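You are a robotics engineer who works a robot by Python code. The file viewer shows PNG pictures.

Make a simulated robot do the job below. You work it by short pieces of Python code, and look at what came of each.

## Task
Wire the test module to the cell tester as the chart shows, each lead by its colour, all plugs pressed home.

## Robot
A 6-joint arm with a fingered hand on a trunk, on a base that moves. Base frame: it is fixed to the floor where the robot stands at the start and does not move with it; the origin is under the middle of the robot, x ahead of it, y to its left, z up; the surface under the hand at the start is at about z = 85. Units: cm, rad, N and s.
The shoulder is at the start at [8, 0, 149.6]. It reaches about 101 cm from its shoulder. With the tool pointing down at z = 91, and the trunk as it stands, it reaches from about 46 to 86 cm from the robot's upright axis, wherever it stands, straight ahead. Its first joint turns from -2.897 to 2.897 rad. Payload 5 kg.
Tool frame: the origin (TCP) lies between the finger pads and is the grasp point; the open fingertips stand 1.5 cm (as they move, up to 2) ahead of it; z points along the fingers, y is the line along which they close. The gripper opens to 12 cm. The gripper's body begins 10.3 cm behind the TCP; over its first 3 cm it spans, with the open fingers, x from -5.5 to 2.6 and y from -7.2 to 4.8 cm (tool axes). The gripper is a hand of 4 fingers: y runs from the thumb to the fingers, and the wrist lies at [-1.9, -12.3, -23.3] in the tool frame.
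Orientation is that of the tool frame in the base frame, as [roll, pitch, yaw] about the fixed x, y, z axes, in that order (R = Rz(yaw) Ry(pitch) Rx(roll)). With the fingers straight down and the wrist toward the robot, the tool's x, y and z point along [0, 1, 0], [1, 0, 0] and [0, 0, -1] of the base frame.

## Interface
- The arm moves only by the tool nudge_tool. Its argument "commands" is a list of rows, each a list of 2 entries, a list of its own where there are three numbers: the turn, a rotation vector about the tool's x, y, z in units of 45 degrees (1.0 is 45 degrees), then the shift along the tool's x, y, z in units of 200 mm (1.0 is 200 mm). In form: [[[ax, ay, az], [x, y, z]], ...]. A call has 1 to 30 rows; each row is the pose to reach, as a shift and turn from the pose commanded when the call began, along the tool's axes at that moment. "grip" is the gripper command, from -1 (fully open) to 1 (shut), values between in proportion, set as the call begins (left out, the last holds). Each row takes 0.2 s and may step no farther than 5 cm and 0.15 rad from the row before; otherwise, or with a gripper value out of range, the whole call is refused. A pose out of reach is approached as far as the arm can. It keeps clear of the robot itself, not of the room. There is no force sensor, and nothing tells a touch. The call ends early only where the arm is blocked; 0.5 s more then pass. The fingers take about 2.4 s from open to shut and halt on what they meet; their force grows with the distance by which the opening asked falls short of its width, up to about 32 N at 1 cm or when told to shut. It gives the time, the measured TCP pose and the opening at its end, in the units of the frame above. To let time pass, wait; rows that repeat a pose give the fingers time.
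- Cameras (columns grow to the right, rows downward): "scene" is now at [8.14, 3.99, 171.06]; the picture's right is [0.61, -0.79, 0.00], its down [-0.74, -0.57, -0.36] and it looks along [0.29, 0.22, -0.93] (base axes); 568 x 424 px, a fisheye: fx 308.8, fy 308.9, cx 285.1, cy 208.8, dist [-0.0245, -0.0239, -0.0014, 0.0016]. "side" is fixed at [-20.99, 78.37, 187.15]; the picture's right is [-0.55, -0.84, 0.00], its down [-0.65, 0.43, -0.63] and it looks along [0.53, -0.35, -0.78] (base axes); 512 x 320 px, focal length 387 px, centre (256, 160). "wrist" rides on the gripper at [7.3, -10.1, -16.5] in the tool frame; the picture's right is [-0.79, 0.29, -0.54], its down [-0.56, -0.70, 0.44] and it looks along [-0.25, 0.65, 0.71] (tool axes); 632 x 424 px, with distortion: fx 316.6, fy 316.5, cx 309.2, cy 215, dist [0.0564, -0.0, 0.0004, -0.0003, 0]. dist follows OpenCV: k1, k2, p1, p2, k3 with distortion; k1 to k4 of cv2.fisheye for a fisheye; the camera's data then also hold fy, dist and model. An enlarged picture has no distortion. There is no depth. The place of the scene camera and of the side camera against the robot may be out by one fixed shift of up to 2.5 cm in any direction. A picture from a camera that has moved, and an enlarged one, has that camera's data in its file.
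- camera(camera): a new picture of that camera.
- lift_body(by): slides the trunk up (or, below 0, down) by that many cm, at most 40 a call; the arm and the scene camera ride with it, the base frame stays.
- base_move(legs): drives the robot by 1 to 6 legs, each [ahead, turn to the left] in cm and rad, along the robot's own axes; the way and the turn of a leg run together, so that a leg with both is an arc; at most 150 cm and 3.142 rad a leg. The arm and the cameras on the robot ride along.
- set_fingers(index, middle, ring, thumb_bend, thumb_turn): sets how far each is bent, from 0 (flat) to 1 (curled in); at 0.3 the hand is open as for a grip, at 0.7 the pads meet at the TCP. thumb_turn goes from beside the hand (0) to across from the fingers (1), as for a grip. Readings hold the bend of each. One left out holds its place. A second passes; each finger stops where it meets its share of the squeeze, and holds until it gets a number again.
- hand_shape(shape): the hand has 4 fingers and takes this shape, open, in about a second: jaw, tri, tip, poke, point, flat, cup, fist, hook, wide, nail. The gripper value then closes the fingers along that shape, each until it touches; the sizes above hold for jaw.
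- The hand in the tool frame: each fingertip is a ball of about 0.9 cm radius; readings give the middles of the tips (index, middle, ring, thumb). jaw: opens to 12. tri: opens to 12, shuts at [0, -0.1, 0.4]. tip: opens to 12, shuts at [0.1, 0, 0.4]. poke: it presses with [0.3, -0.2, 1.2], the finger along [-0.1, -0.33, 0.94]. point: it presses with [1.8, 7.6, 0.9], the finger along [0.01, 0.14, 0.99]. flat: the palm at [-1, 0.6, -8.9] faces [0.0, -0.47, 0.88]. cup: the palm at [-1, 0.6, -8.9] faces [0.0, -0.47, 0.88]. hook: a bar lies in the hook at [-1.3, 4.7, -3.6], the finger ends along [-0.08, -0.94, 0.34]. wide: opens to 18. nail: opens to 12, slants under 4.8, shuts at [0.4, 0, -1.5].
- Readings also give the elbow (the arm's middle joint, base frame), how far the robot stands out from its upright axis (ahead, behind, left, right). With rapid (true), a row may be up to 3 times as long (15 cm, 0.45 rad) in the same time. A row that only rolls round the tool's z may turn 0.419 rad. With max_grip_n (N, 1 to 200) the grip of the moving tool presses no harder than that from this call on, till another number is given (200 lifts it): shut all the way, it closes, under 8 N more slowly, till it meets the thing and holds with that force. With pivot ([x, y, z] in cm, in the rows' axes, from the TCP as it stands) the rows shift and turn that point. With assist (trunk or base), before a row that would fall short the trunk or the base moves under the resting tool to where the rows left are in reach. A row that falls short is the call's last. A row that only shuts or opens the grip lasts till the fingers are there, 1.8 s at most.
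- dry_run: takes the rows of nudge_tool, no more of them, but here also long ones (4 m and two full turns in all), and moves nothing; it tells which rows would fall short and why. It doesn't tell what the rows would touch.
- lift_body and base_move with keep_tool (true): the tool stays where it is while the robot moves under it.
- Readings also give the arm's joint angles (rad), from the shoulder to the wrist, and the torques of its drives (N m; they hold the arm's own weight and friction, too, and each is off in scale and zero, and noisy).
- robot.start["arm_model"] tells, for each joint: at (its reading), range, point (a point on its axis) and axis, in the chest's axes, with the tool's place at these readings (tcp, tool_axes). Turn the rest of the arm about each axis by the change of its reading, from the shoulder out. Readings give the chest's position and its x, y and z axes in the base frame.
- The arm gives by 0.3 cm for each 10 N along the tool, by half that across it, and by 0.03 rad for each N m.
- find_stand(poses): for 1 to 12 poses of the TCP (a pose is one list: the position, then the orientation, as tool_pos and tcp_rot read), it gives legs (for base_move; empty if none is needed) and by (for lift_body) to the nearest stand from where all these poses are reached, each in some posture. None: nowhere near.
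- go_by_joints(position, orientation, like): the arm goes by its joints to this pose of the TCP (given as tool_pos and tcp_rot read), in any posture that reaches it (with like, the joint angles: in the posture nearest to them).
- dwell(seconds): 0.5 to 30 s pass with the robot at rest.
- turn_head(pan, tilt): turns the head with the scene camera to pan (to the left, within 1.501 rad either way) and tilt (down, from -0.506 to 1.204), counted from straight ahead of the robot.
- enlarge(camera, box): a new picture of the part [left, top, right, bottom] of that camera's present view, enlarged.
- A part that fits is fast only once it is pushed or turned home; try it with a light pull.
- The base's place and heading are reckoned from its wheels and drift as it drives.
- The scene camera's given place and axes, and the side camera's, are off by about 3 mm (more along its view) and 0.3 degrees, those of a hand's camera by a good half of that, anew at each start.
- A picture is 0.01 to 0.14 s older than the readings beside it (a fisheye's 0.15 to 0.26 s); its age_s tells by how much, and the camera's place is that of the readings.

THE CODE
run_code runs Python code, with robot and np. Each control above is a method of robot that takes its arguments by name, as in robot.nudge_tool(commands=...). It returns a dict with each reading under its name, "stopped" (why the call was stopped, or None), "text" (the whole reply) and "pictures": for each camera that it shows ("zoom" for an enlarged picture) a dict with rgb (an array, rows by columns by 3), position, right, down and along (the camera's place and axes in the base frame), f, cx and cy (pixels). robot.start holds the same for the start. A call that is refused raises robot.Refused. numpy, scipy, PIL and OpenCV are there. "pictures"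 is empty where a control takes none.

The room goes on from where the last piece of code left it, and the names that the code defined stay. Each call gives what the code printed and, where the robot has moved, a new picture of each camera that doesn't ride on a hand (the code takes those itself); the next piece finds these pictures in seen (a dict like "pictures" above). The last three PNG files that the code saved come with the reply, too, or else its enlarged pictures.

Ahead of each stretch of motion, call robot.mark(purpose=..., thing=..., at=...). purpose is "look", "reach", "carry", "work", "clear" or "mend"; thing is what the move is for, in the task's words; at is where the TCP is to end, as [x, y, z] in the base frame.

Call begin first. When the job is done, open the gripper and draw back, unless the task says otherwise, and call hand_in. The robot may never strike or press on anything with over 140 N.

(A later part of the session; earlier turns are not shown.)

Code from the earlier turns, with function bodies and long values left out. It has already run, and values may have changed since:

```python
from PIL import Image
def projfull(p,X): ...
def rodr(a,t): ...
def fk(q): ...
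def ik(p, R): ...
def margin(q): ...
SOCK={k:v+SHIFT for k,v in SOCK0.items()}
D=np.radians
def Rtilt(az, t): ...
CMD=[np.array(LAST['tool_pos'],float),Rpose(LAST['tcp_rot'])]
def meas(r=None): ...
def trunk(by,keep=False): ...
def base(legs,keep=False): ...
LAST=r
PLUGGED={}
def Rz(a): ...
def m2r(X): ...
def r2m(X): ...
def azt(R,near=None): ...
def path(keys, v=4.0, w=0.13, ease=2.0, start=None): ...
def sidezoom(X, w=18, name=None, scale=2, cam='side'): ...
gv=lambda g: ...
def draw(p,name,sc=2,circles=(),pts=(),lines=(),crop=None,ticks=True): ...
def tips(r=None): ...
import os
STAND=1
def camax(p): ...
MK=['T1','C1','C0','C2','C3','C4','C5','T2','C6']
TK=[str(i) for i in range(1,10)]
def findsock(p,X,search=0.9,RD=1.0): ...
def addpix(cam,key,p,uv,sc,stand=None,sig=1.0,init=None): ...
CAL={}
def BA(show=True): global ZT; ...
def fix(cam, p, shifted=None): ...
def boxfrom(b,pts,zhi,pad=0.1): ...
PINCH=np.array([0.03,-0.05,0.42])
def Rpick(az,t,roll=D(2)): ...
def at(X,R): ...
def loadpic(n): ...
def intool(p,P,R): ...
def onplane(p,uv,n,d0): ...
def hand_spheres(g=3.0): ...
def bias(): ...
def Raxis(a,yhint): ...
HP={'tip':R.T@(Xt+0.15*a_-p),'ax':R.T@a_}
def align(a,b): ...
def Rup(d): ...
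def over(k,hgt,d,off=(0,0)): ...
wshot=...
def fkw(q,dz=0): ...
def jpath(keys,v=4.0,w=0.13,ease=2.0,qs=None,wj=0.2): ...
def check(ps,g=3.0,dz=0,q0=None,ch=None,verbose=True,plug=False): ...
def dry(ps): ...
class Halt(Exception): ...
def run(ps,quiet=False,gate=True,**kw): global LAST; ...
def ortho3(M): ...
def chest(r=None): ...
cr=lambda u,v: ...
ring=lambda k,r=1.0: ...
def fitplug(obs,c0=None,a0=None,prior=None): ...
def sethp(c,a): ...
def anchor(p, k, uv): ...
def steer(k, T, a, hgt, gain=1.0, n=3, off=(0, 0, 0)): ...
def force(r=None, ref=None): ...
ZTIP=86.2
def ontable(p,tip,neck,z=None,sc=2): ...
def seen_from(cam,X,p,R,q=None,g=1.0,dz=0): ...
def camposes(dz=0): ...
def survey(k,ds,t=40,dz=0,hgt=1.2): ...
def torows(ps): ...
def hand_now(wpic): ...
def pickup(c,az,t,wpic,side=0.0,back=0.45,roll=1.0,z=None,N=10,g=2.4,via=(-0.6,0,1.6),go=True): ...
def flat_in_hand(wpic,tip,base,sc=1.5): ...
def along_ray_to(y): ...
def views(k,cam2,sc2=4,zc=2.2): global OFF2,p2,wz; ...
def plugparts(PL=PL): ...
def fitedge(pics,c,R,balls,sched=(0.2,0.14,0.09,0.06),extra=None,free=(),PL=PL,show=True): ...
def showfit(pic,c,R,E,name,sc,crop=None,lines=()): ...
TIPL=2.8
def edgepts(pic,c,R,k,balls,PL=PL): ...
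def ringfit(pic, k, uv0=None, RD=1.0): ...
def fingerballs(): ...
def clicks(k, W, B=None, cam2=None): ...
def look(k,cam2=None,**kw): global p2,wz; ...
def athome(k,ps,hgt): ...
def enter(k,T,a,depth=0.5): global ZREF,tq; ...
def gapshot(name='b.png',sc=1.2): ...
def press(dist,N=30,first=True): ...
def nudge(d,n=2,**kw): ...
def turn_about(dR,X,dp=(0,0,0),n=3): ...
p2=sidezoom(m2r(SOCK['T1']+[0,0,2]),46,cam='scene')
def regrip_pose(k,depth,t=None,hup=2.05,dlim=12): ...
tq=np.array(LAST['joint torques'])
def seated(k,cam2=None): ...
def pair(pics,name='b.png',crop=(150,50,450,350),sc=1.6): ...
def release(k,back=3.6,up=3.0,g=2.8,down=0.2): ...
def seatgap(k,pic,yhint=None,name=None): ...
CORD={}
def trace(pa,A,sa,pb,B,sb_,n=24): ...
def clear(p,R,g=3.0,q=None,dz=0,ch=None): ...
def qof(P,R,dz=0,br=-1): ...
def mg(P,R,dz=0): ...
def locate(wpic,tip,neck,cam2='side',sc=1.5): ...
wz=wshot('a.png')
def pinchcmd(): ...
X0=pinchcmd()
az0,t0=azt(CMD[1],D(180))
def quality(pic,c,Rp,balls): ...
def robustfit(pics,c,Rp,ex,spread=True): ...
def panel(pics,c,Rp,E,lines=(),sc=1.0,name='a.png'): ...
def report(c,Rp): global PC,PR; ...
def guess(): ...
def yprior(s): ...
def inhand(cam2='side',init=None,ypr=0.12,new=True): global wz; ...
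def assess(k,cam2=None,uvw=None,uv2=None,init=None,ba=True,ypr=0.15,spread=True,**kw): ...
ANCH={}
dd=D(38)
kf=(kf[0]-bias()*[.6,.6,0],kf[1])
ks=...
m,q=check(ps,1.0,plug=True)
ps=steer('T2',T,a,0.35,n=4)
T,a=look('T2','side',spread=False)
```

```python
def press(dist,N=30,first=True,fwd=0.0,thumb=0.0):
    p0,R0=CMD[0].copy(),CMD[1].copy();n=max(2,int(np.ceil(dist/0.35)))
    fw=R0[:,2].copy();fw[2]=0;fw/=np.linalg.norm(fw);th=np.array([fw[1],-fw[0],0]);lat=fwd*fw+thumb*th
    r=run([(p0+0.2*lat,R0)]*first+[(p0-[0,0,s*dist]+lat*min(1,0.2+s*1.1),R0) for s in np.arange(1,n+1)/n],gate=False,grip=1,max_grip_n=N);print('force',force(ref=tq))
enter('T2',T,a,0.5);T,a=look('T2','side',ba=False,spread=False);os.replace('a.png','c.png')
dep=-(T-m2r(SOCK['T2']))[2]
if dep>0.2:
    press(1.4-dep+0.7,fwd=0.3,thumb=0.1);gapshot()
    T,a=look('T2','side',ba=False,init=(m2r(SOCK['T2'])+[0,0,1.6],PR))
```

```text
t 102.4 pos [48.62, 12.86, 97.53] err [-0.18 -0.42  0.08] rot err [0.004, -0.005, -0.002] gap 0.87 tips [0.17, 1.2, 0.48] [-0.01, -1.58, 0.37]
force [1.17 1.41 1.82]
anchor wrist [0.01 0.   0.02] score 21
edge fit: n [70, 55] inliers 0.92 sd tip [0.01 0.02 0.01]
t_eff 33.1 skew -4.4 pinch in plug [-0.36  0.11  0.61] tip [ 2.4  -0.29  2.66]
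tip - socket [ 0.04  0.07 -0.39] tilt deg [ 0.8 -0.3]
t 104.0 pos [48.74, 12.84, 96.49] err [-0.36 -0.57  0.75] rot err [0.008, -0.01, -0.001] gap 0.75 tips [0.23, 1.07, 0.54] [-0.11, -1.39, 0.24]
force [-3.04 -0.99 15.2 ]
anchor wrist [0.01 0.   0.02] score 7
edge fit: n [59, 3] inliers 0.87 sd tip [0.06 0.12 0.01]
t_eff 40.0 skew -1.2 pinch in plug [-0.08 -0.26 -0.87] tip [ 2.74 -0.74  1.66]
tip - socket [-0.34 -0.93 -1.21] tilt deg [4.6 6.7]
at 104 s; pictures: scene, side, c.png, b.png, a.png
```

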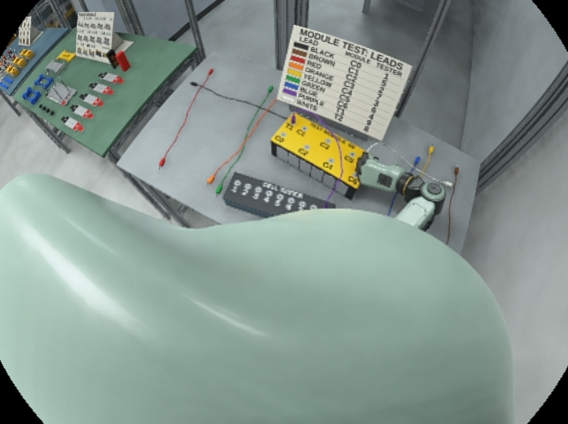

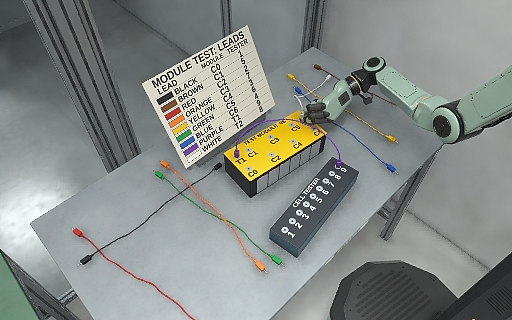

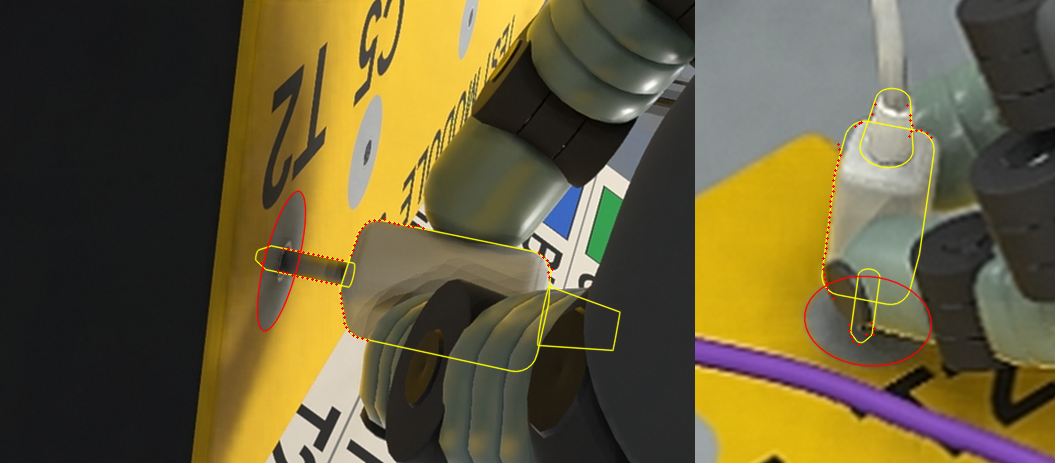

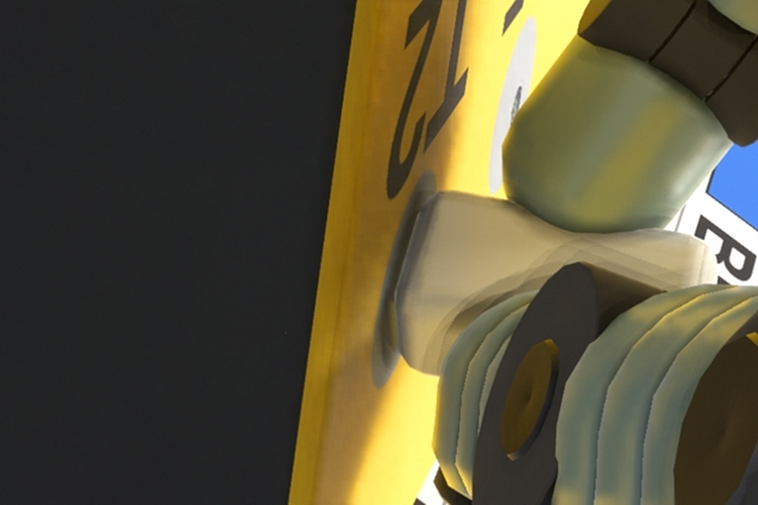

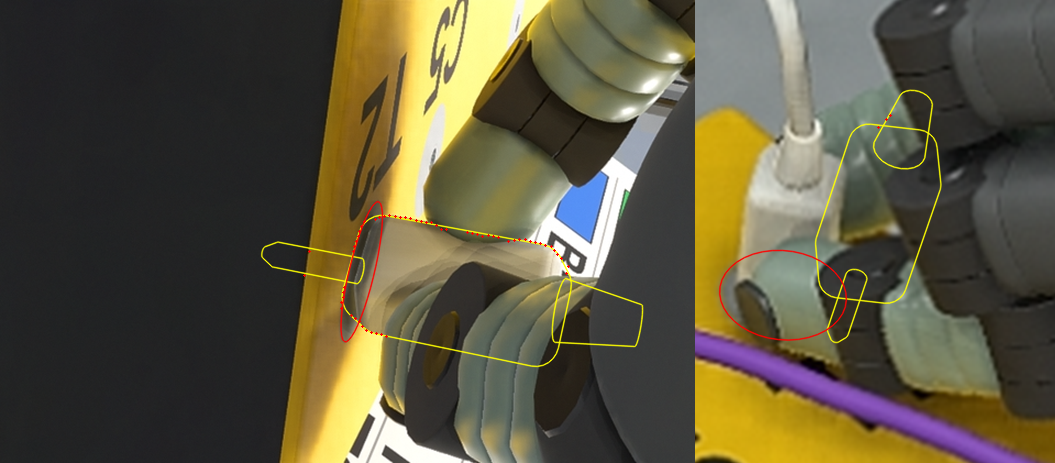

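```python
def lastpush(extra=0.25,bz=0.1,fwd=0.25):
    nudge([0,0,-extra],1);A=gapshot(None);z1=meas()[0][2]
    e=z1-CMD[0][2]-bz;fw=CMD[1][:,2].copy();fw[2]=0;fw/=np.linalg.norm(fw)
    nudge(np.array([0,0,e+0.45])-fwd*fw,3);B=gapshot(None);print('tool rose %.2f'%(meas()[0][2]-z1));return A,B
def done(k,A,B,**kw):
    release(k,**kw);Dd=sidezoom(m2r(SOCK[k]+[0,0,1]),53,None,cam='wrist');im=seatgap(k,Dd)
    ims=[np.asarray(p['rgb'])[50:370,200:480] for p in(A,B)]+[im[50:370,130:520]];Image.fromarray(np.hstack(ims).astype(np.uint8)).resize((1140,384),Image.LANCZOS).save('a.png')
A,B=lastpush();F=force(ref=tq)
if F[2]<-1: done('T2',A,B)
else: pair([A,B],crop=(200,50,500,370))
```

```text
t 104.5 pos [48.76, 12.83, 96.46] err [-0.34 -0.58  0.97] rot err [0.009, -0.012, 0.001] gap 0.75 tips [0.23, 1.07, 0.54] [-0.08, -1.2, 0.27]
force [-4.08  1.1  18.15]
t 105.5 pos [48.76, 12.94, 96.58] err [-0.15 -0.3  -0.23] rot err [0.0, 0.002, -0.002] gap 0.72 tips [0.23, 1.07, 0.54] [0.01, -1.45, 0.3]
force [-0.35 -0.58 -7.48]
tool rose 0.12
t 107.2 pos [45.92, 10.5, 99.45] err [-0.27 -0.38 -0.16] rot err [-0.0, -0.006, -0.001] gap 3.24 tips [0.07, 2.43, 0.47] [0.03, -2.5, 0.29]
T2 gap 0.043 good pts 87 ring score 18 tilt [-0.5 -0.4]
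at 107 s; pictures: scene, side, a.png
```

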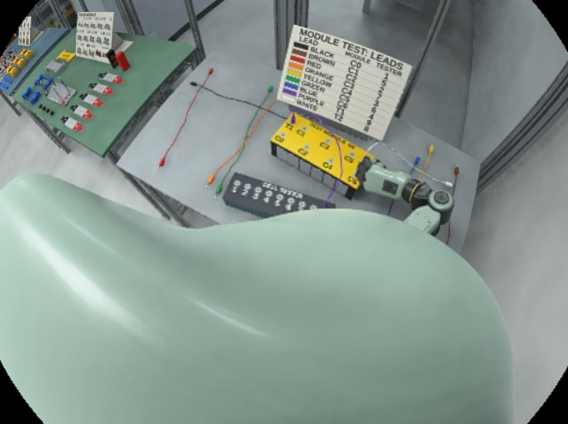

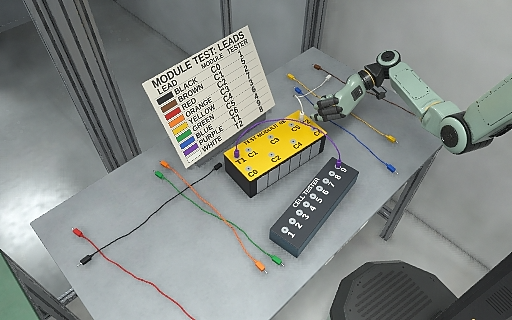

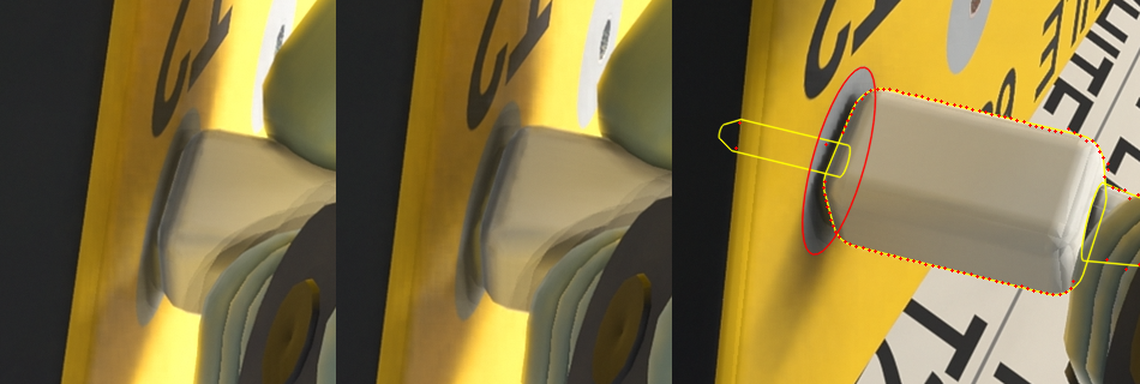

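```python
sb=sidezoom((66,-8,86),60,'a.png')
sn=sidezoom(m2r((62,-5,88)),55,'b.png',1.6,cam='scene')
```

```text
at 107 s; pictures: a.png, b.png
```

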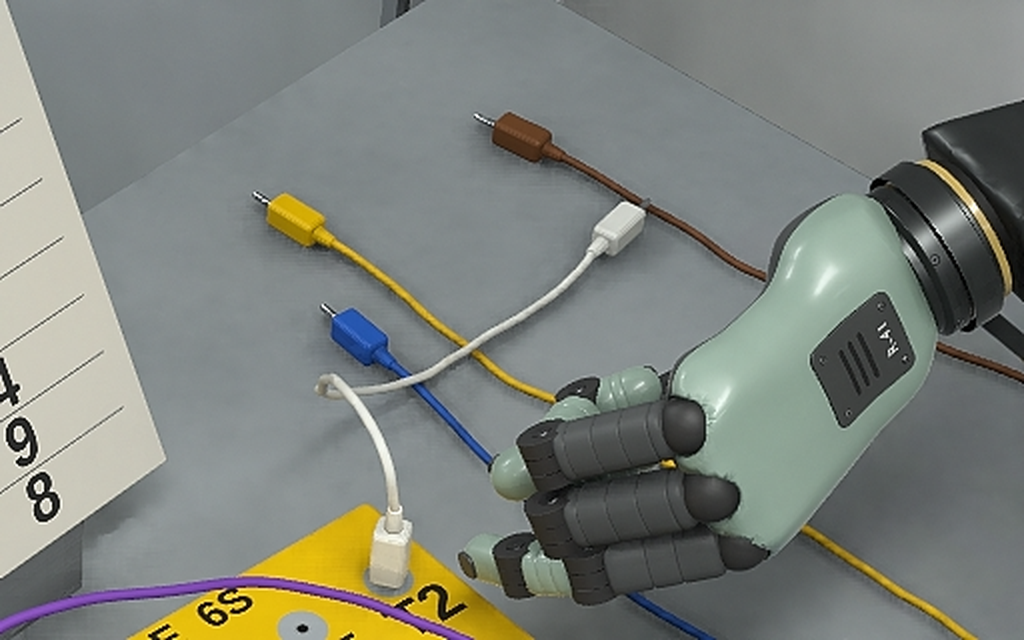

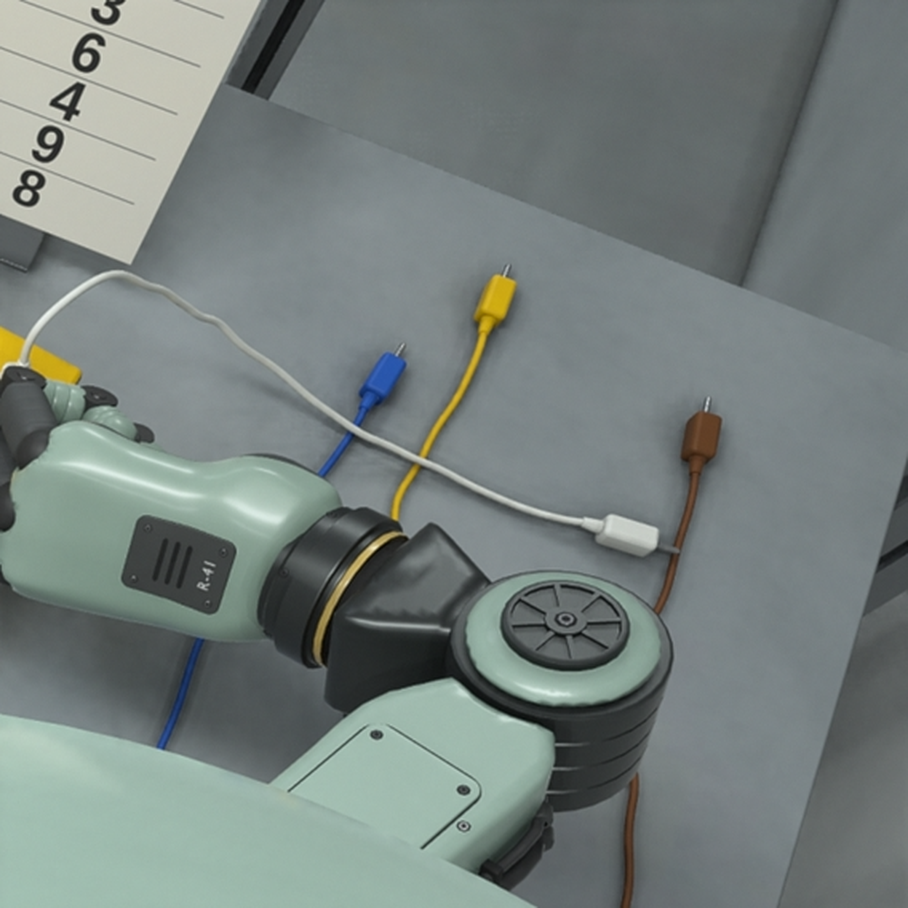

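```python
c,az=ontable(fix('side',sb),(652,200),(591,254));c2,az2=ontable(fix('scene',sn),(681,552),(584,522),sc=1.6)
CORD['white']=trace(fix('side',sb),[(394,508),(388,455),(362,410),(330,378),(319,385),(335,393),(400,384),(470,348),(540,303),(591,254)],2,fix('scene',sn),[(23,362),(35,328),(75,292),(120,272),(175,298),(220,325),(290,382),(360,432),(480,488),(584,522)],1.6);print(CORD['white'][::2])
def chat(x,y,hd,H): return np.array([x,y,H]),Rz(hd)
def sols(P,R,ch):
    return ik(ch[1].T@(P-ch[0]),ch[1].T@R)
def mq(q): return min(margin(q),q[3]-0.25,(fk(q)[2][2][0]-1.0)/30)
az=(az+az2)/2;c=(c+c2)/2
for bx,hd in [(-13,0),(-5,0),(0,0),(3,0),(0,-0.5),(0,0.5)]:
  for t in (0,20,35,45):
    P,R=at([c[0],c[1],ZTIP],Rpick(az,D(t),D(2)));o=[]
    for H in range(124,157,2):
        for q in sols(P,R,chat(bx,0,hd,H)): o.append((round(mq(q),2),H,q))
    if o:
        print(bx,hd,t,*[max([x for x in o if x[2][5]*s>0],key=lambda x:x[0]) for s in(-1,1)])
```

```text
centre [ 68.78 -16.48  85.58] az -73.3 len 5.27
centre [ 68.84 -16.35  85.58] az -72.3 len 5.14
length 49.8
[[ 49.37  13.49  98.6 ]
 [ 51.75  13.3  101.21]
 [ 55.54  12.1   99.72]
 [ 58.11  10.23  96.78]
 [ 60.52   8.29  93.75]
 [ 62.57   5.9   90.78]
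 [ 63.83   2.58  88.34]
 [ 65.01  -1.05  86.3 ]
 [ 62.86  -2.06  89.17]
 [ 63.71  -4.59  88.38]
 [ 65.06  -8.19  87.39]
 [ 66.82 -12.    86.38]]
0 0 0 (np.float64(-0.16), 124, array([ 0.15,  1.22,  0.  ,  0.34, -0.33, -2.17,  2.59])) (np.float64(-0.16), 124, array([ 0.15,  1.22,  0.  ,  0.34,  2.81,  2.17, -0.55]))
0 0 20 (np.float64(-0.01), 132, array([ 0.04,  1.03,  0.  ,  0.45, -0.55, -2.02,  2.81])) (np.float64(-0.01), 132, array([ 0.04,  1.03,  0.  ,  0.45,  2.6 ,  2.02, -0.33]))
0 0 35 (np.float64(0.01), 132, array([-0.03,  0.94,  0.  ,  0.53, -0.73, -2.  ,  2.94])) (np.float64(0.1), 134, array([-0.03,  1.  ,  0.  ,  0.35,  2.44,  1.91, -0.12]))
0 0 45 (np.float64(-0.01), 130, array([-0.07,  0.9 ,  0.  ,  0.6 , -0.87, -2.02,  3.  ])) (np.float64(0.05), 132, array([-0.07,  0.93,  0.  ,  0.46,  2.3 ,  1.95, -0.06]))
3 0 0 (np.float64(-0.07), 134, array([ 0.15,  1.04,  0.  ,  0.42, -0.32, -2.07,  2.62])) (np.float64(-0.07), 134, array([ 0.15,  1.04,  0.  ,  0.42,  2.82,  2.07, -0.52]))
3 0 20 (np.float64(0.11), 140, array([ 0.05,  0.95,  0.  ,  0.37, -0.52, -1.88,  2.89])) (np.float64(0.12), 140, array([ 0.05,  0.95,  0.  ,  0.37,  2.63,  1.88, -0.25]))
3 0 35 (np.float64(0.01), 138, array([-0.03,  0.84,  0.  ,  0.57, -0.71, -1.95,  2.99])) (np.float64(0.12), 140, array([-0.03,  0.9 ,  0.  ,  0.37,  2.46,  1.85, -0.06]))
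3 0 45 (np.float64(-0.01), 134, array([-0.07,  0.77,  0.  ,  0.72, -0.87, -2.02,  3.  ])) (np.float64(0.12), 138, array([-0.07,  0.85,  0.  ,  0.44,  2.33,  1.89,  0.02]))
0 -0.5 20 (np.float64(-0.03), 130, array([-0.51,  1.08,  0.  ,  0.39, -0.52, -2.04,  2.86])) (np.float64(-0.03), 130, array([-0.51,  1.08,  0.  ,  0.39,  2.62,  2.04, -0.28]))
0 -0.5 35 (np.float64(-0.02), 130, array([-0.58,  1.01,  0.  ,  0.46, -0.71, -2.03,  2.99])) (np.float64(-0.02), 130, array([-0.58,  1.01,  0.  ,  0.46,  2.44,  2.03, -0.15]))
0 -0.5 45 (np.float64(-0.04), 128, array([-0.62,  0.96,  0.  ,  0.52, -0.85, -2.05,  3.04])) (np.float64(0.04), 130, array([-0.62,  1.02,  0.  ,  0.33,  2.34,  1.97,  0.01]))
0 0.5 20 (np.float64(-0.03), 128, array([ 0.6 ,  1.08,  0.  ,  0.46, -0.59, -2.04,  2.72])) (np.float64(-0.03), 128, array([ 0.6 ,  1.08,  0.  ,  0.46,  2.55,  2.04, -0.42]))
0 0.5 35 (np.float64(0.04), 130, array([ 0.53,  0.99,  0.  ,  0.5 , -0.76, -1.97,  2.89])) (np.float64(0.05), 132, array([ 0.53,  1.05,  0.  ,  0.3 ,  2.42,  1.87, -0.16]))
0 0.5 45 (np.float64(0.02), 128, array([ 0.49,  0.93,  0.  ,  0.6 , -0.9 , -1.99,  2.93])) (np.float64(0.07), 130, array([ 0.49,  0.96,  0.  ,  0.47,  2.27,  1.93, -0.13]))
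at 107 s; pictures: none, as the robot has not moved
```

```python
p=sidezoom((5,-15,15),95,'a.png');f=fix('side',p)
th=np.linspace(0,2*np.pi,60);bx=LAST['robot x, y, heading']
L=[(np.stack([bx[0]+r*np.cos(th),bx[1]+r*np.sin(th),z+0*th],1),col) for r,z,col in[(33.8,2,(255,0,0)),(33.8,20,(255,255,0))]]
draw(f,'a.png',2,lines=L,pts=[((23.6,-34.5,0),(0,255,0))])
ch=chat(2.0,0,0,140)
for daz,t in [(0,20),(8,15),(8,20),(8,25),(12,25)]:
    print(daz,t,[(round(mq(q),2),q) for q in sols(*at([c[0],c[1]+.35,ZTIP],Rpick(az+D(daz),D(t),D(2))),ch) if q[5]<0])
for o,a,t in [((-1,1.5,3.4),-45,20),((-1,1.5,3.4),-55,22),((0,1,1.8),-60,22),((-2,1,.6),-45,34),((-3,1,.6),-25,45)]:
    print(o,a,t,[(round(mq(q),2),q) for q in sols(*at(c+o,Rpick(D(a),D(t),D(2))),ch) if q[5]<0])
```

```text
0 20 []
8 15 [(np.float64(0.12), array([ 0.05,  0.91,  0.  ,  0.48, -0.53, -1.89,  2.7 ]))]
8 20 [(np.float64(0.11), array([ 0.02,  0.86,  0.  ,  0.56, -0.59, -1.9 ,  2.74]))]
8 25 [(np.float64(0.11), array([-0.  ,  0.82,  0.  ,  0.61, -0.65, -1.9 ,  2.78]))]
12 25 [(np.float64(0.1), array([-0.01,  0.76,  0.  ,  0.73, -0.68, -1.9 ,  2.69]))]
(-1, 1.5, 3.4) -45 20 [(np.float64(0.04), array([-0.02,  0.59,  0.  ,  1.15, -0.75, -1.96,  2.27]))]
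(-1, 1.5, 3.4) -55 22 [(np.float64(-0.0), array([-0.02,  0.66,  0.  ,  1.  , -0.72, -2.01,  2.47]))]
(0, 1, 1.8) -60 22 [(np.float64(0.05), array([-0.01,  0.76,  0.  ,  0.78, -0.66, -1.95,  2.63]))]
(-2, 1, 0.6) -45 34 [(np.float64(0.19), array([-0.08,  0.45,  0.  ,  1.2 , -0.88, -1.81,  2.47]))]
(-3, 1, 0.6) -25 45 [(np.float64(0.54), array([-0.09,  0.17,  0.  ,  1.53, -0.97, -1.46,  2.34]))]
at 107 s; pictures: a.png
```

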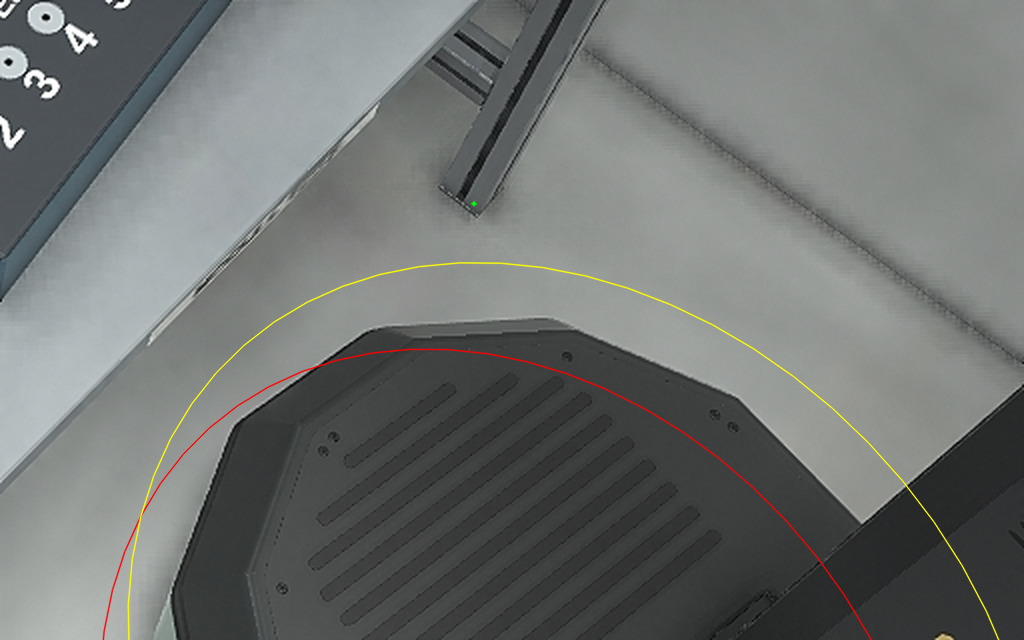

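```python
res=[]
for bx_ in (4,6):
  for H in range(138,152):
    ch=chat(bx_,0,0,H);ms=[]
    for o,a,t in [((0,.35,.6),np.degrees(az)+5,22),((0,1,1.8),-62,22),((0,1.5,3.4),-50,22)]:
        s=[mq(q) for q in sols(*at(c+o,Rpick(D(a),D(t),D(2))),ch) if q[5]<0];ms.append(s[0] if s else -9)
    res.append((round(min(ms),3),bx_,H,np.round(ms,2)))
res.sort(key=lambda x:-x[0]);print(res[:4])
_,bx_,H=res[0][:3]
dx=bx_-chest()[0][0];dz=H-chest()[0][2]
hov=at(c+[0,1.5,3.4],Rpick(D(-50),D(22),D(1)));top=(hov[0]-[dx,0,dz],hov[1])
ks=[(np.array([43,3,104.]),Rtilt(D(195),D(-45))),(np.array([46,-8,106.]),Rtilt(D(100),D(-10))),(np.array([49,-14,104.]),Rtilt(D(10),D(12))),top]
ps=path(ks,v=4.5,w=0.145);m,q=check(ps,2.8);print(top[0],dx,dz)
```

```text
[(np.float64(0.115), 6, 147, array([0.11, 0.14, 0.13])), (np.float64(0.106), 6, 146, array([0.15, 0.11, 0.11])), (np.float64(0.095), 4, 144, array([0.13, 0.11, 0.1 ])), (np.float64(0.077), 6, 145, array([0.12, 0.08, 0.08]))]
36 rows; margin (0.13, 5.0, 35.0) elbow x 12.0 max dq 0.17 q end [-0.02  0.52  0.    1.06 -0.7  -1.87  2.48] {'module': (4.5, 'index0', 0), 'plugs': (3.2, 'index0/T2', 0), 'cord': (3.8, 'index0/white', 0)}
[ 49.37 -14.8   98.41] 19.29 -9.050000000000011
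at 107 s; pictures: none, as the robot has not moved
```

```python
def register(cams=('scene',),show=True):
    free=[k for k in MK+TK if k not in PLUGGED]
    for cam in cams:
        for cen,keys in ((SOCK['C3'],[k for k in free if k in MK]),(SOCK['4'],[k for k in free if k in TK])):
            if not keys: continue
            p=sidezoom(m2r(cen),66,cam=cam);f=fix(cam,p);out={}
            for k in keys:
                X,s=findsock(f,m2r(SOCK[k]),1.1)
                if s>0.9: addpix(cam,k,p,projfull(f,X),1);out[k]=np.round(X-m2r(SOCK[k]),2)[:2].tolist()
            if show: print(cam,out)
def newstand(legs,keep=False):
    global STAND
    old=CAL['st'][STAND].copy();base(legs,keep);STAND=max(CAL['st'])+1;CAL['st'][STAND]=old
robot.mark(purpose='reach',thing='white lead, second plug',at=(c+[0,0,1]).tolist())
run(ps,grip=gv(2.6));newstand([[dx,0]]);trunk(dz)
register();BA()
wz=sidezoom((m2r(c)+meas()[0])/2,90,'a.png',1.5,cam='wrist')
```

```text
t 115.2 pos [49.28, -14.99, 98.36] err [-0.09 -0.19 -0.05] rot err [-0.002, -0.004, 0.001] gap 2.54 tips [0.14, 2.07, 0.52] [-0.02, -2.23, 0.41]
t 117.3 stopped None pos [69.24, -14.93, 98.37] rot [3.121, -0.383, -0.862] gap 2.54 q [-0.016, 0.508, 0.0, 1.086, -0.707, -1.88, 2.464] chest [6.8, 0.07, 155.79] base [6.45, 0.04, 0.003]
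t 119.0 stopped None pos [68.96, -14.95, 89.46] rot [3.125, -0.385, -0.862] gap 2.54 q [-0.016, 0.51, 0.0, 1.077, -0.707, -1.874, 2.47] chest [6.47, -0.06, 147.07] base [6.44, 0.04, 0.003]
scene {'C1': [0.12, 0.03], 'C0': [0.12, 0.03], 'C2': [0.12, 0.03], 'C4': [0.12, 0.03], 'C5': [0.13, 0.03]}
scene {'1': [0.08, 0.0], '2': [0.08, 0.01]}
rms 0.34 max 2.0 n 76
mod [45.2734 26.4385 94.5296  0.0816] [0.0327 0.0508 0.0484 0.0019] tes [24.4425 27.6227 90.7149  0.3228] [0.0438 0.056  0.0457 0.0019] zax 85.60+-0.07
wrist [-0.0826  0.0923  0.0975 -0.0002 -0.0014 -0.001 ] shift [ 1.0322 -1.061   0.0362] scale [-0.0019 -0.0015 -0.0011] st [-0.1058 -0.0414 -0.0011]
at 119 s; pictures: scene, side, a.png
```

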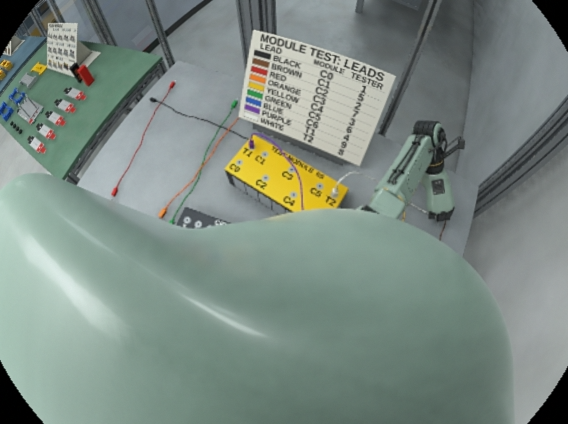

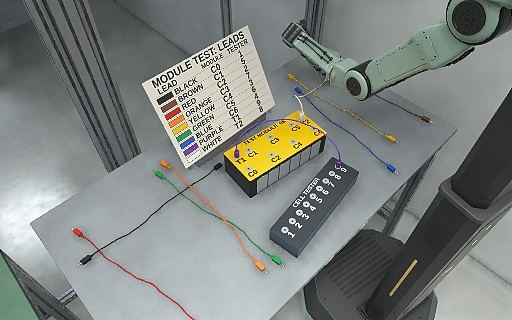

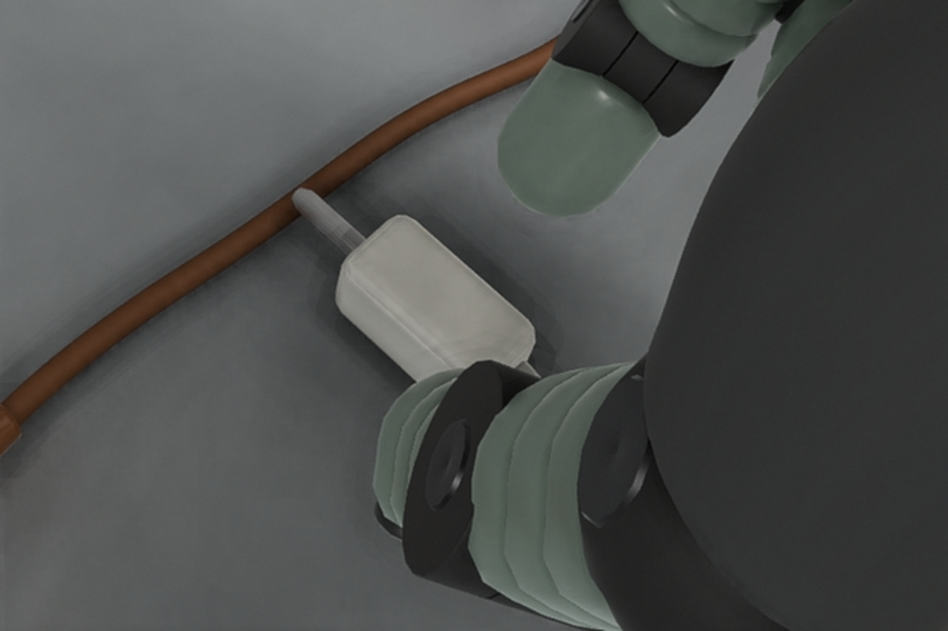

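```python
c,az=locate(wz,(296,191),(582,421),cam2=None)
pickup(c,az+D(4),D(22),wz,back=0.35,roll=2.5,z=86.15,N=8,g=2.6,via=(-0.8,0,1.4))
wz=wshot('b.png',1.0)
robot.mark(purpose='carry',thing='white lead, second plug, to tester socket 8',at=(SOCK['8']+[0,0,2.5]).tolist())
X0=pinchcmd()
ks=[at(X0+[-0.5,0.6,0.2],Rpick(az+D(12),D(26),D(2))),at(X0+[-2.0,1.8,0.12],Rpick(D(-42),D(38),D(1.5))),at(X0+[-3,2.2,-0.12],Rpick(D(-32),D(47),D(1.5)))]
ps=path(ks,v=1.0,w=0.1);m,q=check(ps,1.0)
```

```text
centre [ 68.6  -16.63  85.58] az -69.1 len 5.31
wrist fit [ 68.78 -16.61  85.58] az -73.0 116
7 rows; margin (0.08, 5.0, 2.0) elbow x 31.8 max dq 0.16 q end [ 0.03  0.8   0.    0.45 -0.56 -1.79  2.91] {'table': (0.4, 'thumb0', 6), 'cord': (1.7, 'ring0/white', 6)}
t 120.8 pos [68.73, -16.16, 86.72] err [ 0.03 -0.21  0.12] rot err [-0.002, -0.004, -0.001] gap 2.57 tips [0.14, 2.07, 0.52] [-0.01, -2.21, 0.32]
tips [[66.9, -17.21, 86.38], [70.82, -15.48, 86.33]] aim [ 68.65 -16.29  86.15]
t 122.3 pos [68.84, -16.04, 86.59] err [ 0.14 -0.09 -0.01] rot err [-0.001, -0.006, -0.001] gap 1.16 tips [0.21, 1.42, 0.53] [0.09, -1.47, 0.28]
10 rows; margin (0.13, 6.0, 0.0) elbow x 17.0 max dq 0.16 q end [-0.15  0.13  0.    1.36 -1.02 -1.49  2.66] {'module': (2.2, 'arm', 9), 'chart': (4.8, 'arm', 4), 'table': (0.3, 'thumb0', 9), 'plugs': (2.2, 'arm/T2', 9), 'cord': (-1.2, 'arm/white', 9)}
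at 122 s; pictures: scene, side, b.png
```

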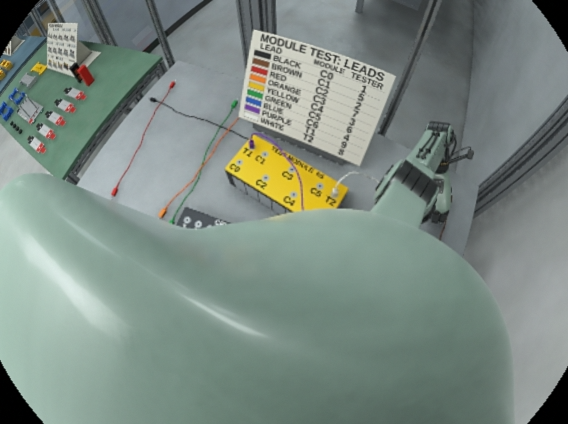

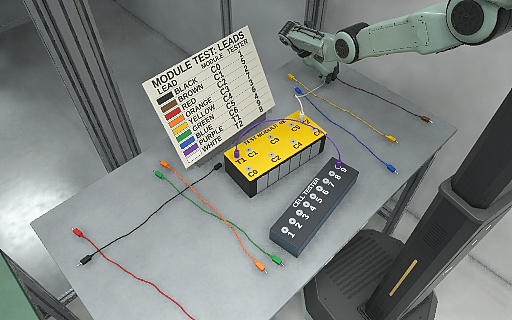

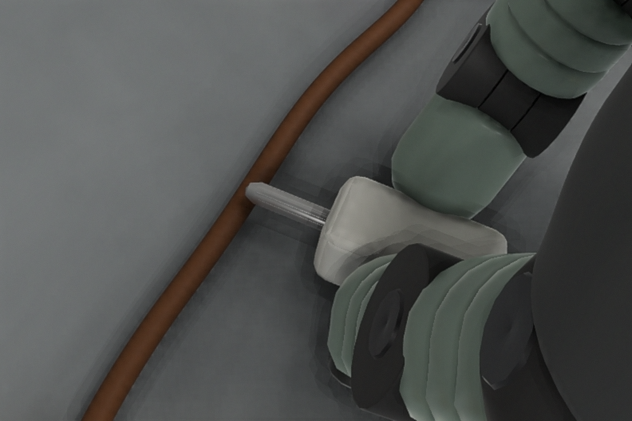

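```python
ks=[at(X0+[-0.2,0.4,0.2],Rpick(az+D(10),D(27),D(2))),at(X0+[-0.6,0.9,0.1],Rpick(D(-52),D(38),D(1.5))),at(X0+[-0.8,1.0,-0.15],Rpick(D(-47),D(46),D(1.5)))]
ps=path(ks,v=1.0,w=0.1);m,q=check(ps,1.0)
if m>0.02:
    run(ps);print(tips()[[0,3]])
    t_=D(35);HP['ax']=np.array([np.cos(t_),-0.04,np.sin(t_)]);HP['tip']=np.array([0.15,-0.05,0.42])+0.45*np.array([-np.sin(t_),0,np.cos(t_)])+3.0*HP['ax'];HP.pop('y',None)
    inhand(None)
```

```text
8 rows; margin (0.12, 6.0, 0.0) elbow x 25.6 max dq 0.14 q end [-0.13  0.35  0.    1.05 -0.97 -1.65  2.84] {'module': (5.2, 'arm', 7), 'chart': (2.7, 'arm', 7), 'table': (0.3, 'thumb0', 7), 'plugs': (4.2, 'arm/T2', 7), 'cord': (-0.1, 'thumb0/white', 7)}
t 124.2 pos [67.68, -15.07, 86.43] err [-0.07 -0.17  0.09] rot err [-0.007, -0.004, 0.004] gap 1.15 tips [0.21, 1.42, 0.53] [0.25, -1.41, 0.31]
[[ 67.   -16.43  86.26]
 [ 68.98 -14.39  86.36]]
edge fit: n [45] inliers 1.00 sd tip [0.02 0.11 0.13]
centre [ 68.16 -15.6   85.57] elev 4.8
t_eff 41.7 skew 1.6 pinch in plug [-0.19 -0.01 -0.75] tip [1.97 0.07 2.97]
at 124 s; pictures: scene, side, a.png
```

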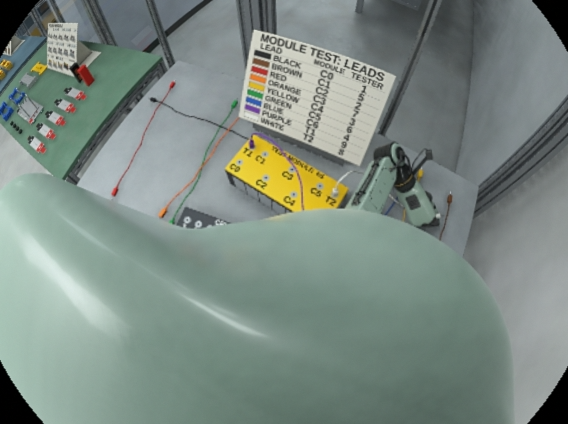

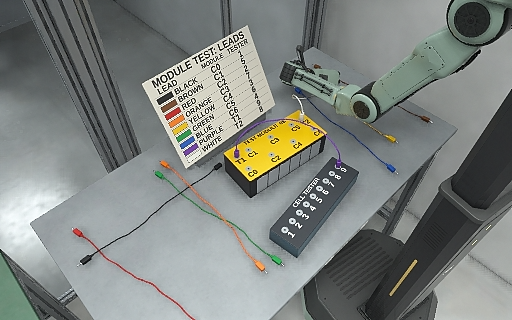

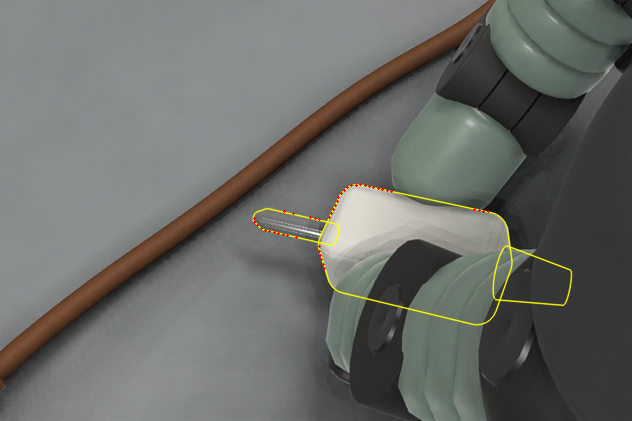

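```python
trunk(8.5);newstand([[-23,0]]);register();BA()
inhand('side')
survey('8',[-60,-45,-30,-15,0],t=38)
```

```text
t 125.8 stopped None pos [67.66, -14.93, 94.69] rot [3.101, -0.808, -0.788] gap 1.16 q [-0.134, 0.347, 0.0, 1.066, -0.981, -1.658, 2.84] chest [6.56, 0.07, 155.08] base [6.44, 0.04, 0.003]
t 127.8 stopped None pos [45.91, -15.02, 94.71] rot [3.099, -0.808, -0.783] gap 1.16 q [-0.134, 0.347, 0.0, 1.068, -0.981, -1.658, 2.84] chest [-15.41, -0.3, 155.23] base [-15.76, -0.46, 0.01]
scene {'C1': [0.06, -0.25], 'C0': [0.08, -0.25], 'C2': [0.07, -0.23], 'C3': [0.04, -0.24], 'C4': [0.06, -0.22], 'C5': [0.03, -0.22], 'C6': [0.04, -0.2]}
scene {'1': [0.09, -0.24], '2': [0.08, -0.24], '3': [0.08, -0.24], '4': [0.07, -0.24], '5': [0.07, -0.24], '6': [0.06, -0.24], '7': [0.06, -0.24], '8': [0.05, -0.23]}
rms 0.34 max 2.0 n 91
mod [45.2777 26.4392 94.5328  0.0813] [0.0323 0.0505 0.0482 0.0018] tes [24.4447 27.6191 90.7137  0.3225] [0.0438 0.0558 0.0457 0.0019] zax 85.59+-0.07
wrist [-0.0853  0.092   0.1033 -0.0003 -0.0013 -0.0009] shift [ 0.9908 -1.072   0.0594] scale [-0.0021 -0.0018 -0.001 ] st [-0.1697  0.1977 -0.0008]
edge fit: n [62, 0] inliers 1.00 sd tip [0.01 0.07 0.09]
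centre [ 46.19 -15.71  93.76] elev 11.0
t_eff 35.3 skew 0.4 pinch in plug [-0.17 -0.34 -0.84] tip [2.07 0.27 2.78]
-60 q [-1.02 -0.16  0.    1.76 -1.04 -1.36  0.28] m 0.65 elbow 6.6 side tip/neck -1.3 -1.6 scene -0.5 1.0 {'plugs': (1.9, 'thumb0/9')}
-45 q [-0.97 -0.29  0.    1.87 -0.98 -1.09  0.13] m 0.69 elbow 3.4 side tip/neck -1.1 -1.7 scene -0.6 1.0 {'plugs': (1.6, 'thumb0/9'), 'cord': (2.9, 'thumb0/purple')}
-30 q [-0.84 -0.41  0.    1.95 -0.81 -0.76 -0.15] m 0.61 elbow -0.5 side tip/neck -0.7 -1.9 scene -0.9 1.0 {'plugs': (1.3, 'thumb0/9'), 'cord': (2.7, 'thumb0/purple')}
-15 q [-0.59 -0.48  0.    1.99 -0.19 -0.47 -0.91] m 0.57 elbow -4.7 side tip/neck -0.8 -1.0 scene -0.4 0.9 {'plugs': (1.0, 'thumb0/9'), 'cord': (2.4, 'thumb0/purple')}
0 q [-0.29 -0.48  0.    1.99  0.72 -0.64 -1.99] m 0.57 elbow -6.6 side tip/neck -0.8 -0.8 scene 0.0 0.3 {'plugs': (0.7, 'thumb0/9'), 'cord': (2.0, 'thumb0/purple')}
at 128 s; pictures: scene, side, a.png
```

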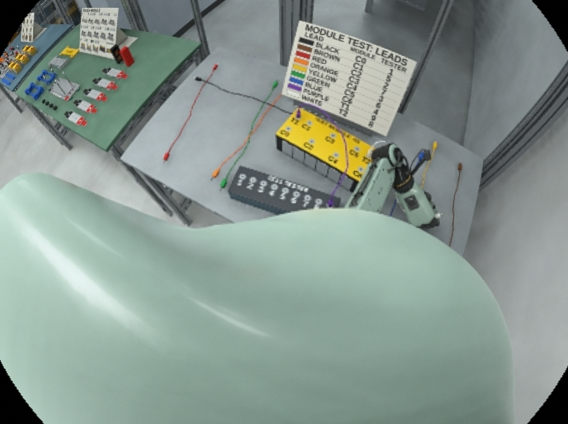

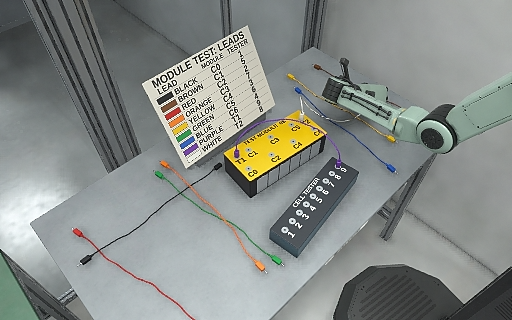

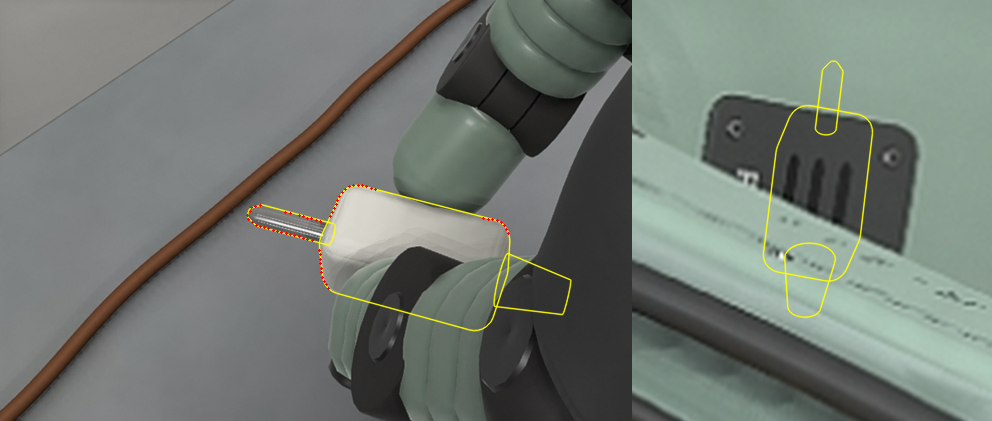

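```python
F=np.array(LAST['fingertips']);along_ray_to((F[0,1]+F[3,1])/2)
ks=[(np.array([45,-11,106.]),Rtilt(D(-25),D(38))),(np.array([41,-1,113.]),Rtilt(D(50),D(28))),(np.array([37,7,113.]),Rtilt(D(118),D(12)))]
ps=path(ks,v=4,w=0.14);m,q=check(ps,1.0,plug=True)
if m>0.02:
    run(ps);inhand('side');sb=sidezoom((38,8,105),80,'b.png')
```

```text
tip [ 2.21 -0.01  2.27]
24 rows; margin (0.2, 5.0, 23.0) elbow x 9.9 max dq 0.21 q end [ 0.13  0.13  0.    2.17  0.52 -1.8  -0.29] {}
t 133.0 pos [36.61, 6.87, 113.13] err [-0.39 -0.13  0.13] rot err [-0.007, -0.004, 0.002] gap 1.07 tips [0.21, 1.42, 0.53] [0.08, -1.48, 0.19]
edge fit: n [77, 67] inliers 0.97 sd tip [0.02 0.01 0.03]
centre [ 36.53   7.27 111.88] elev -18.9
t_eff 30.4 skew -1.4 pinch in plug [-0.46 -0.17 -0.82] tip [2.54 0.04 2.72]
at 133 s; pictures: scene, side, a.png, b.png
```

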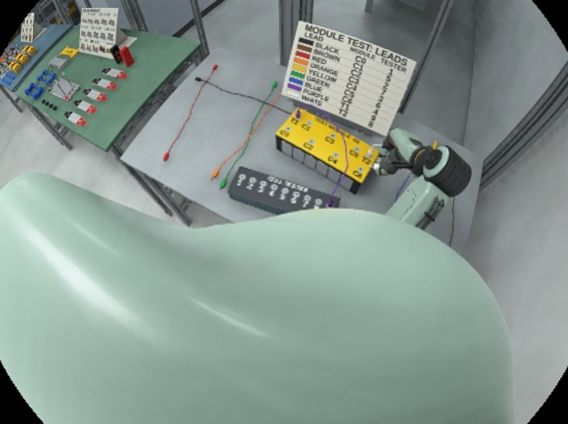

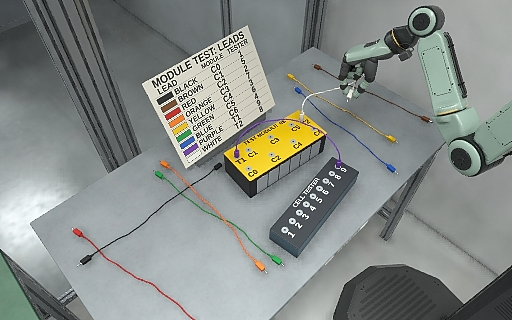

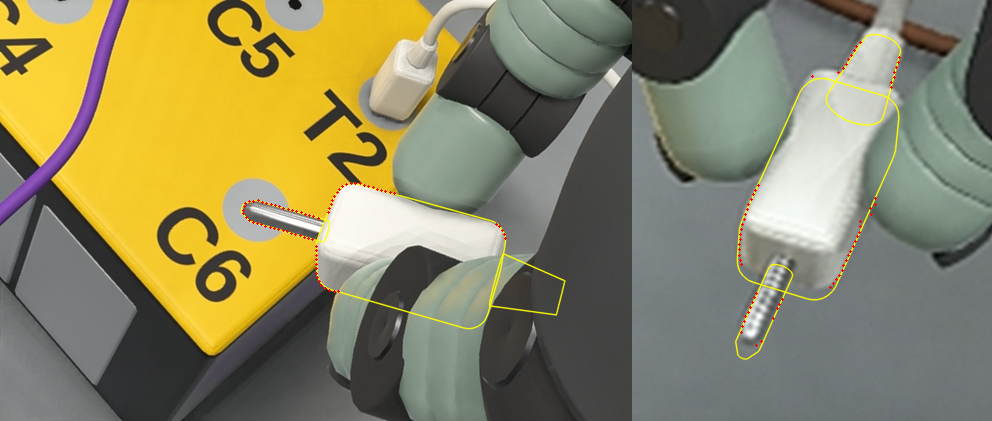

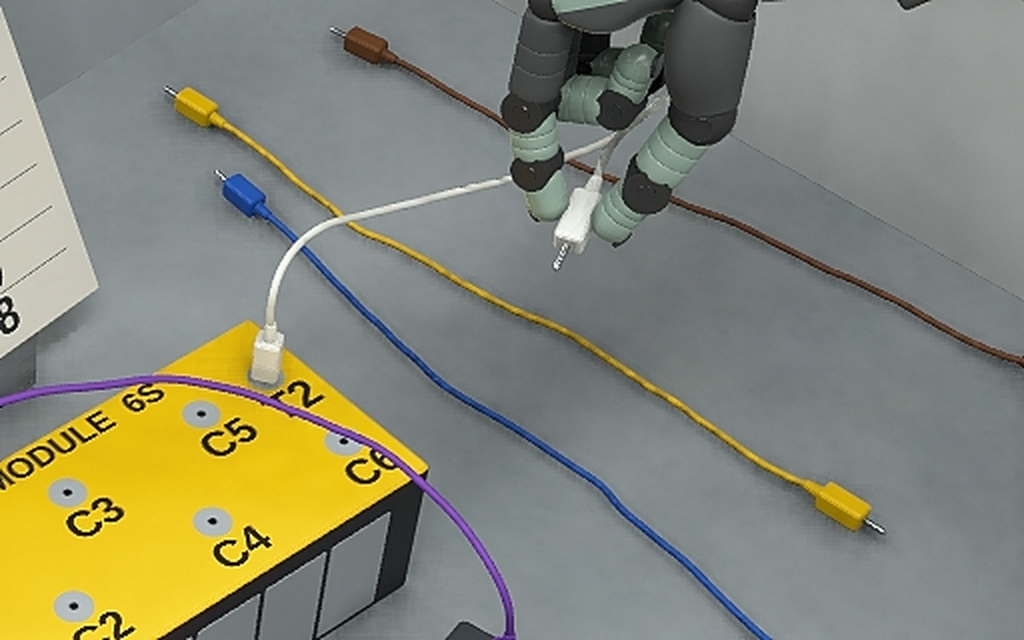

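```python
dd=D(-48);kf=over('8',1.3,dd);kf=(kf[0]-bias()*[.6,.6,0],kf[1])
ks=[(np.array([35,17,110.]),Rtilt(D(128),D(-22))),(kf[0]+[0,3,6.5],Rtilt(D(131),D(-52))),kf]
del CORD['white']
ps=path(ks,v=3.5,w=0.13);m,q=check(ps,1.0,plug=True)
if m>0.01:
    run(ps);T,a=look('8','scene')
```

```text
13 rows; margin (0.21, 5.0, 0.0) elbow x 4.9 max dq 0.20 q end [-1.07 -0.25  0.    1.76 -1.17 -1.19  0.27] {'tester': (3.7, 'index0', 12), 'plugs': (2.1, 'thumb0/9', 12), 'cord': (2.7, 'thumb0/purple', 12), 'pin': (1.3, 'tester', 12)}
t 136.1 pos [26.96, 17.84, 95.24] err [-0.5  -0.13 -0.34] rot err [-0.008, -0.002, 0.002] gap 1.19 tips [0.21, 1.42, 0.53] [0.08, -1.48, 0.19]
anchor wrist [0.03 0.05 0.06] score 30 | scene [0. 0. 0.] score 13
edge fit: n [81, 56] inliers 0.96 sd tip [0.03 0.01 0.01]
t_eff 30.2 skew -1.3 pinch in plug [-0.3 -0.1 -0.6] tip [2.52 0.02 2.44]
tip - socket [-0.44  0.07  1.12] tilt deg [ 0.1 -0.3]
at 136 s; pictures: scene, side, a.png
```

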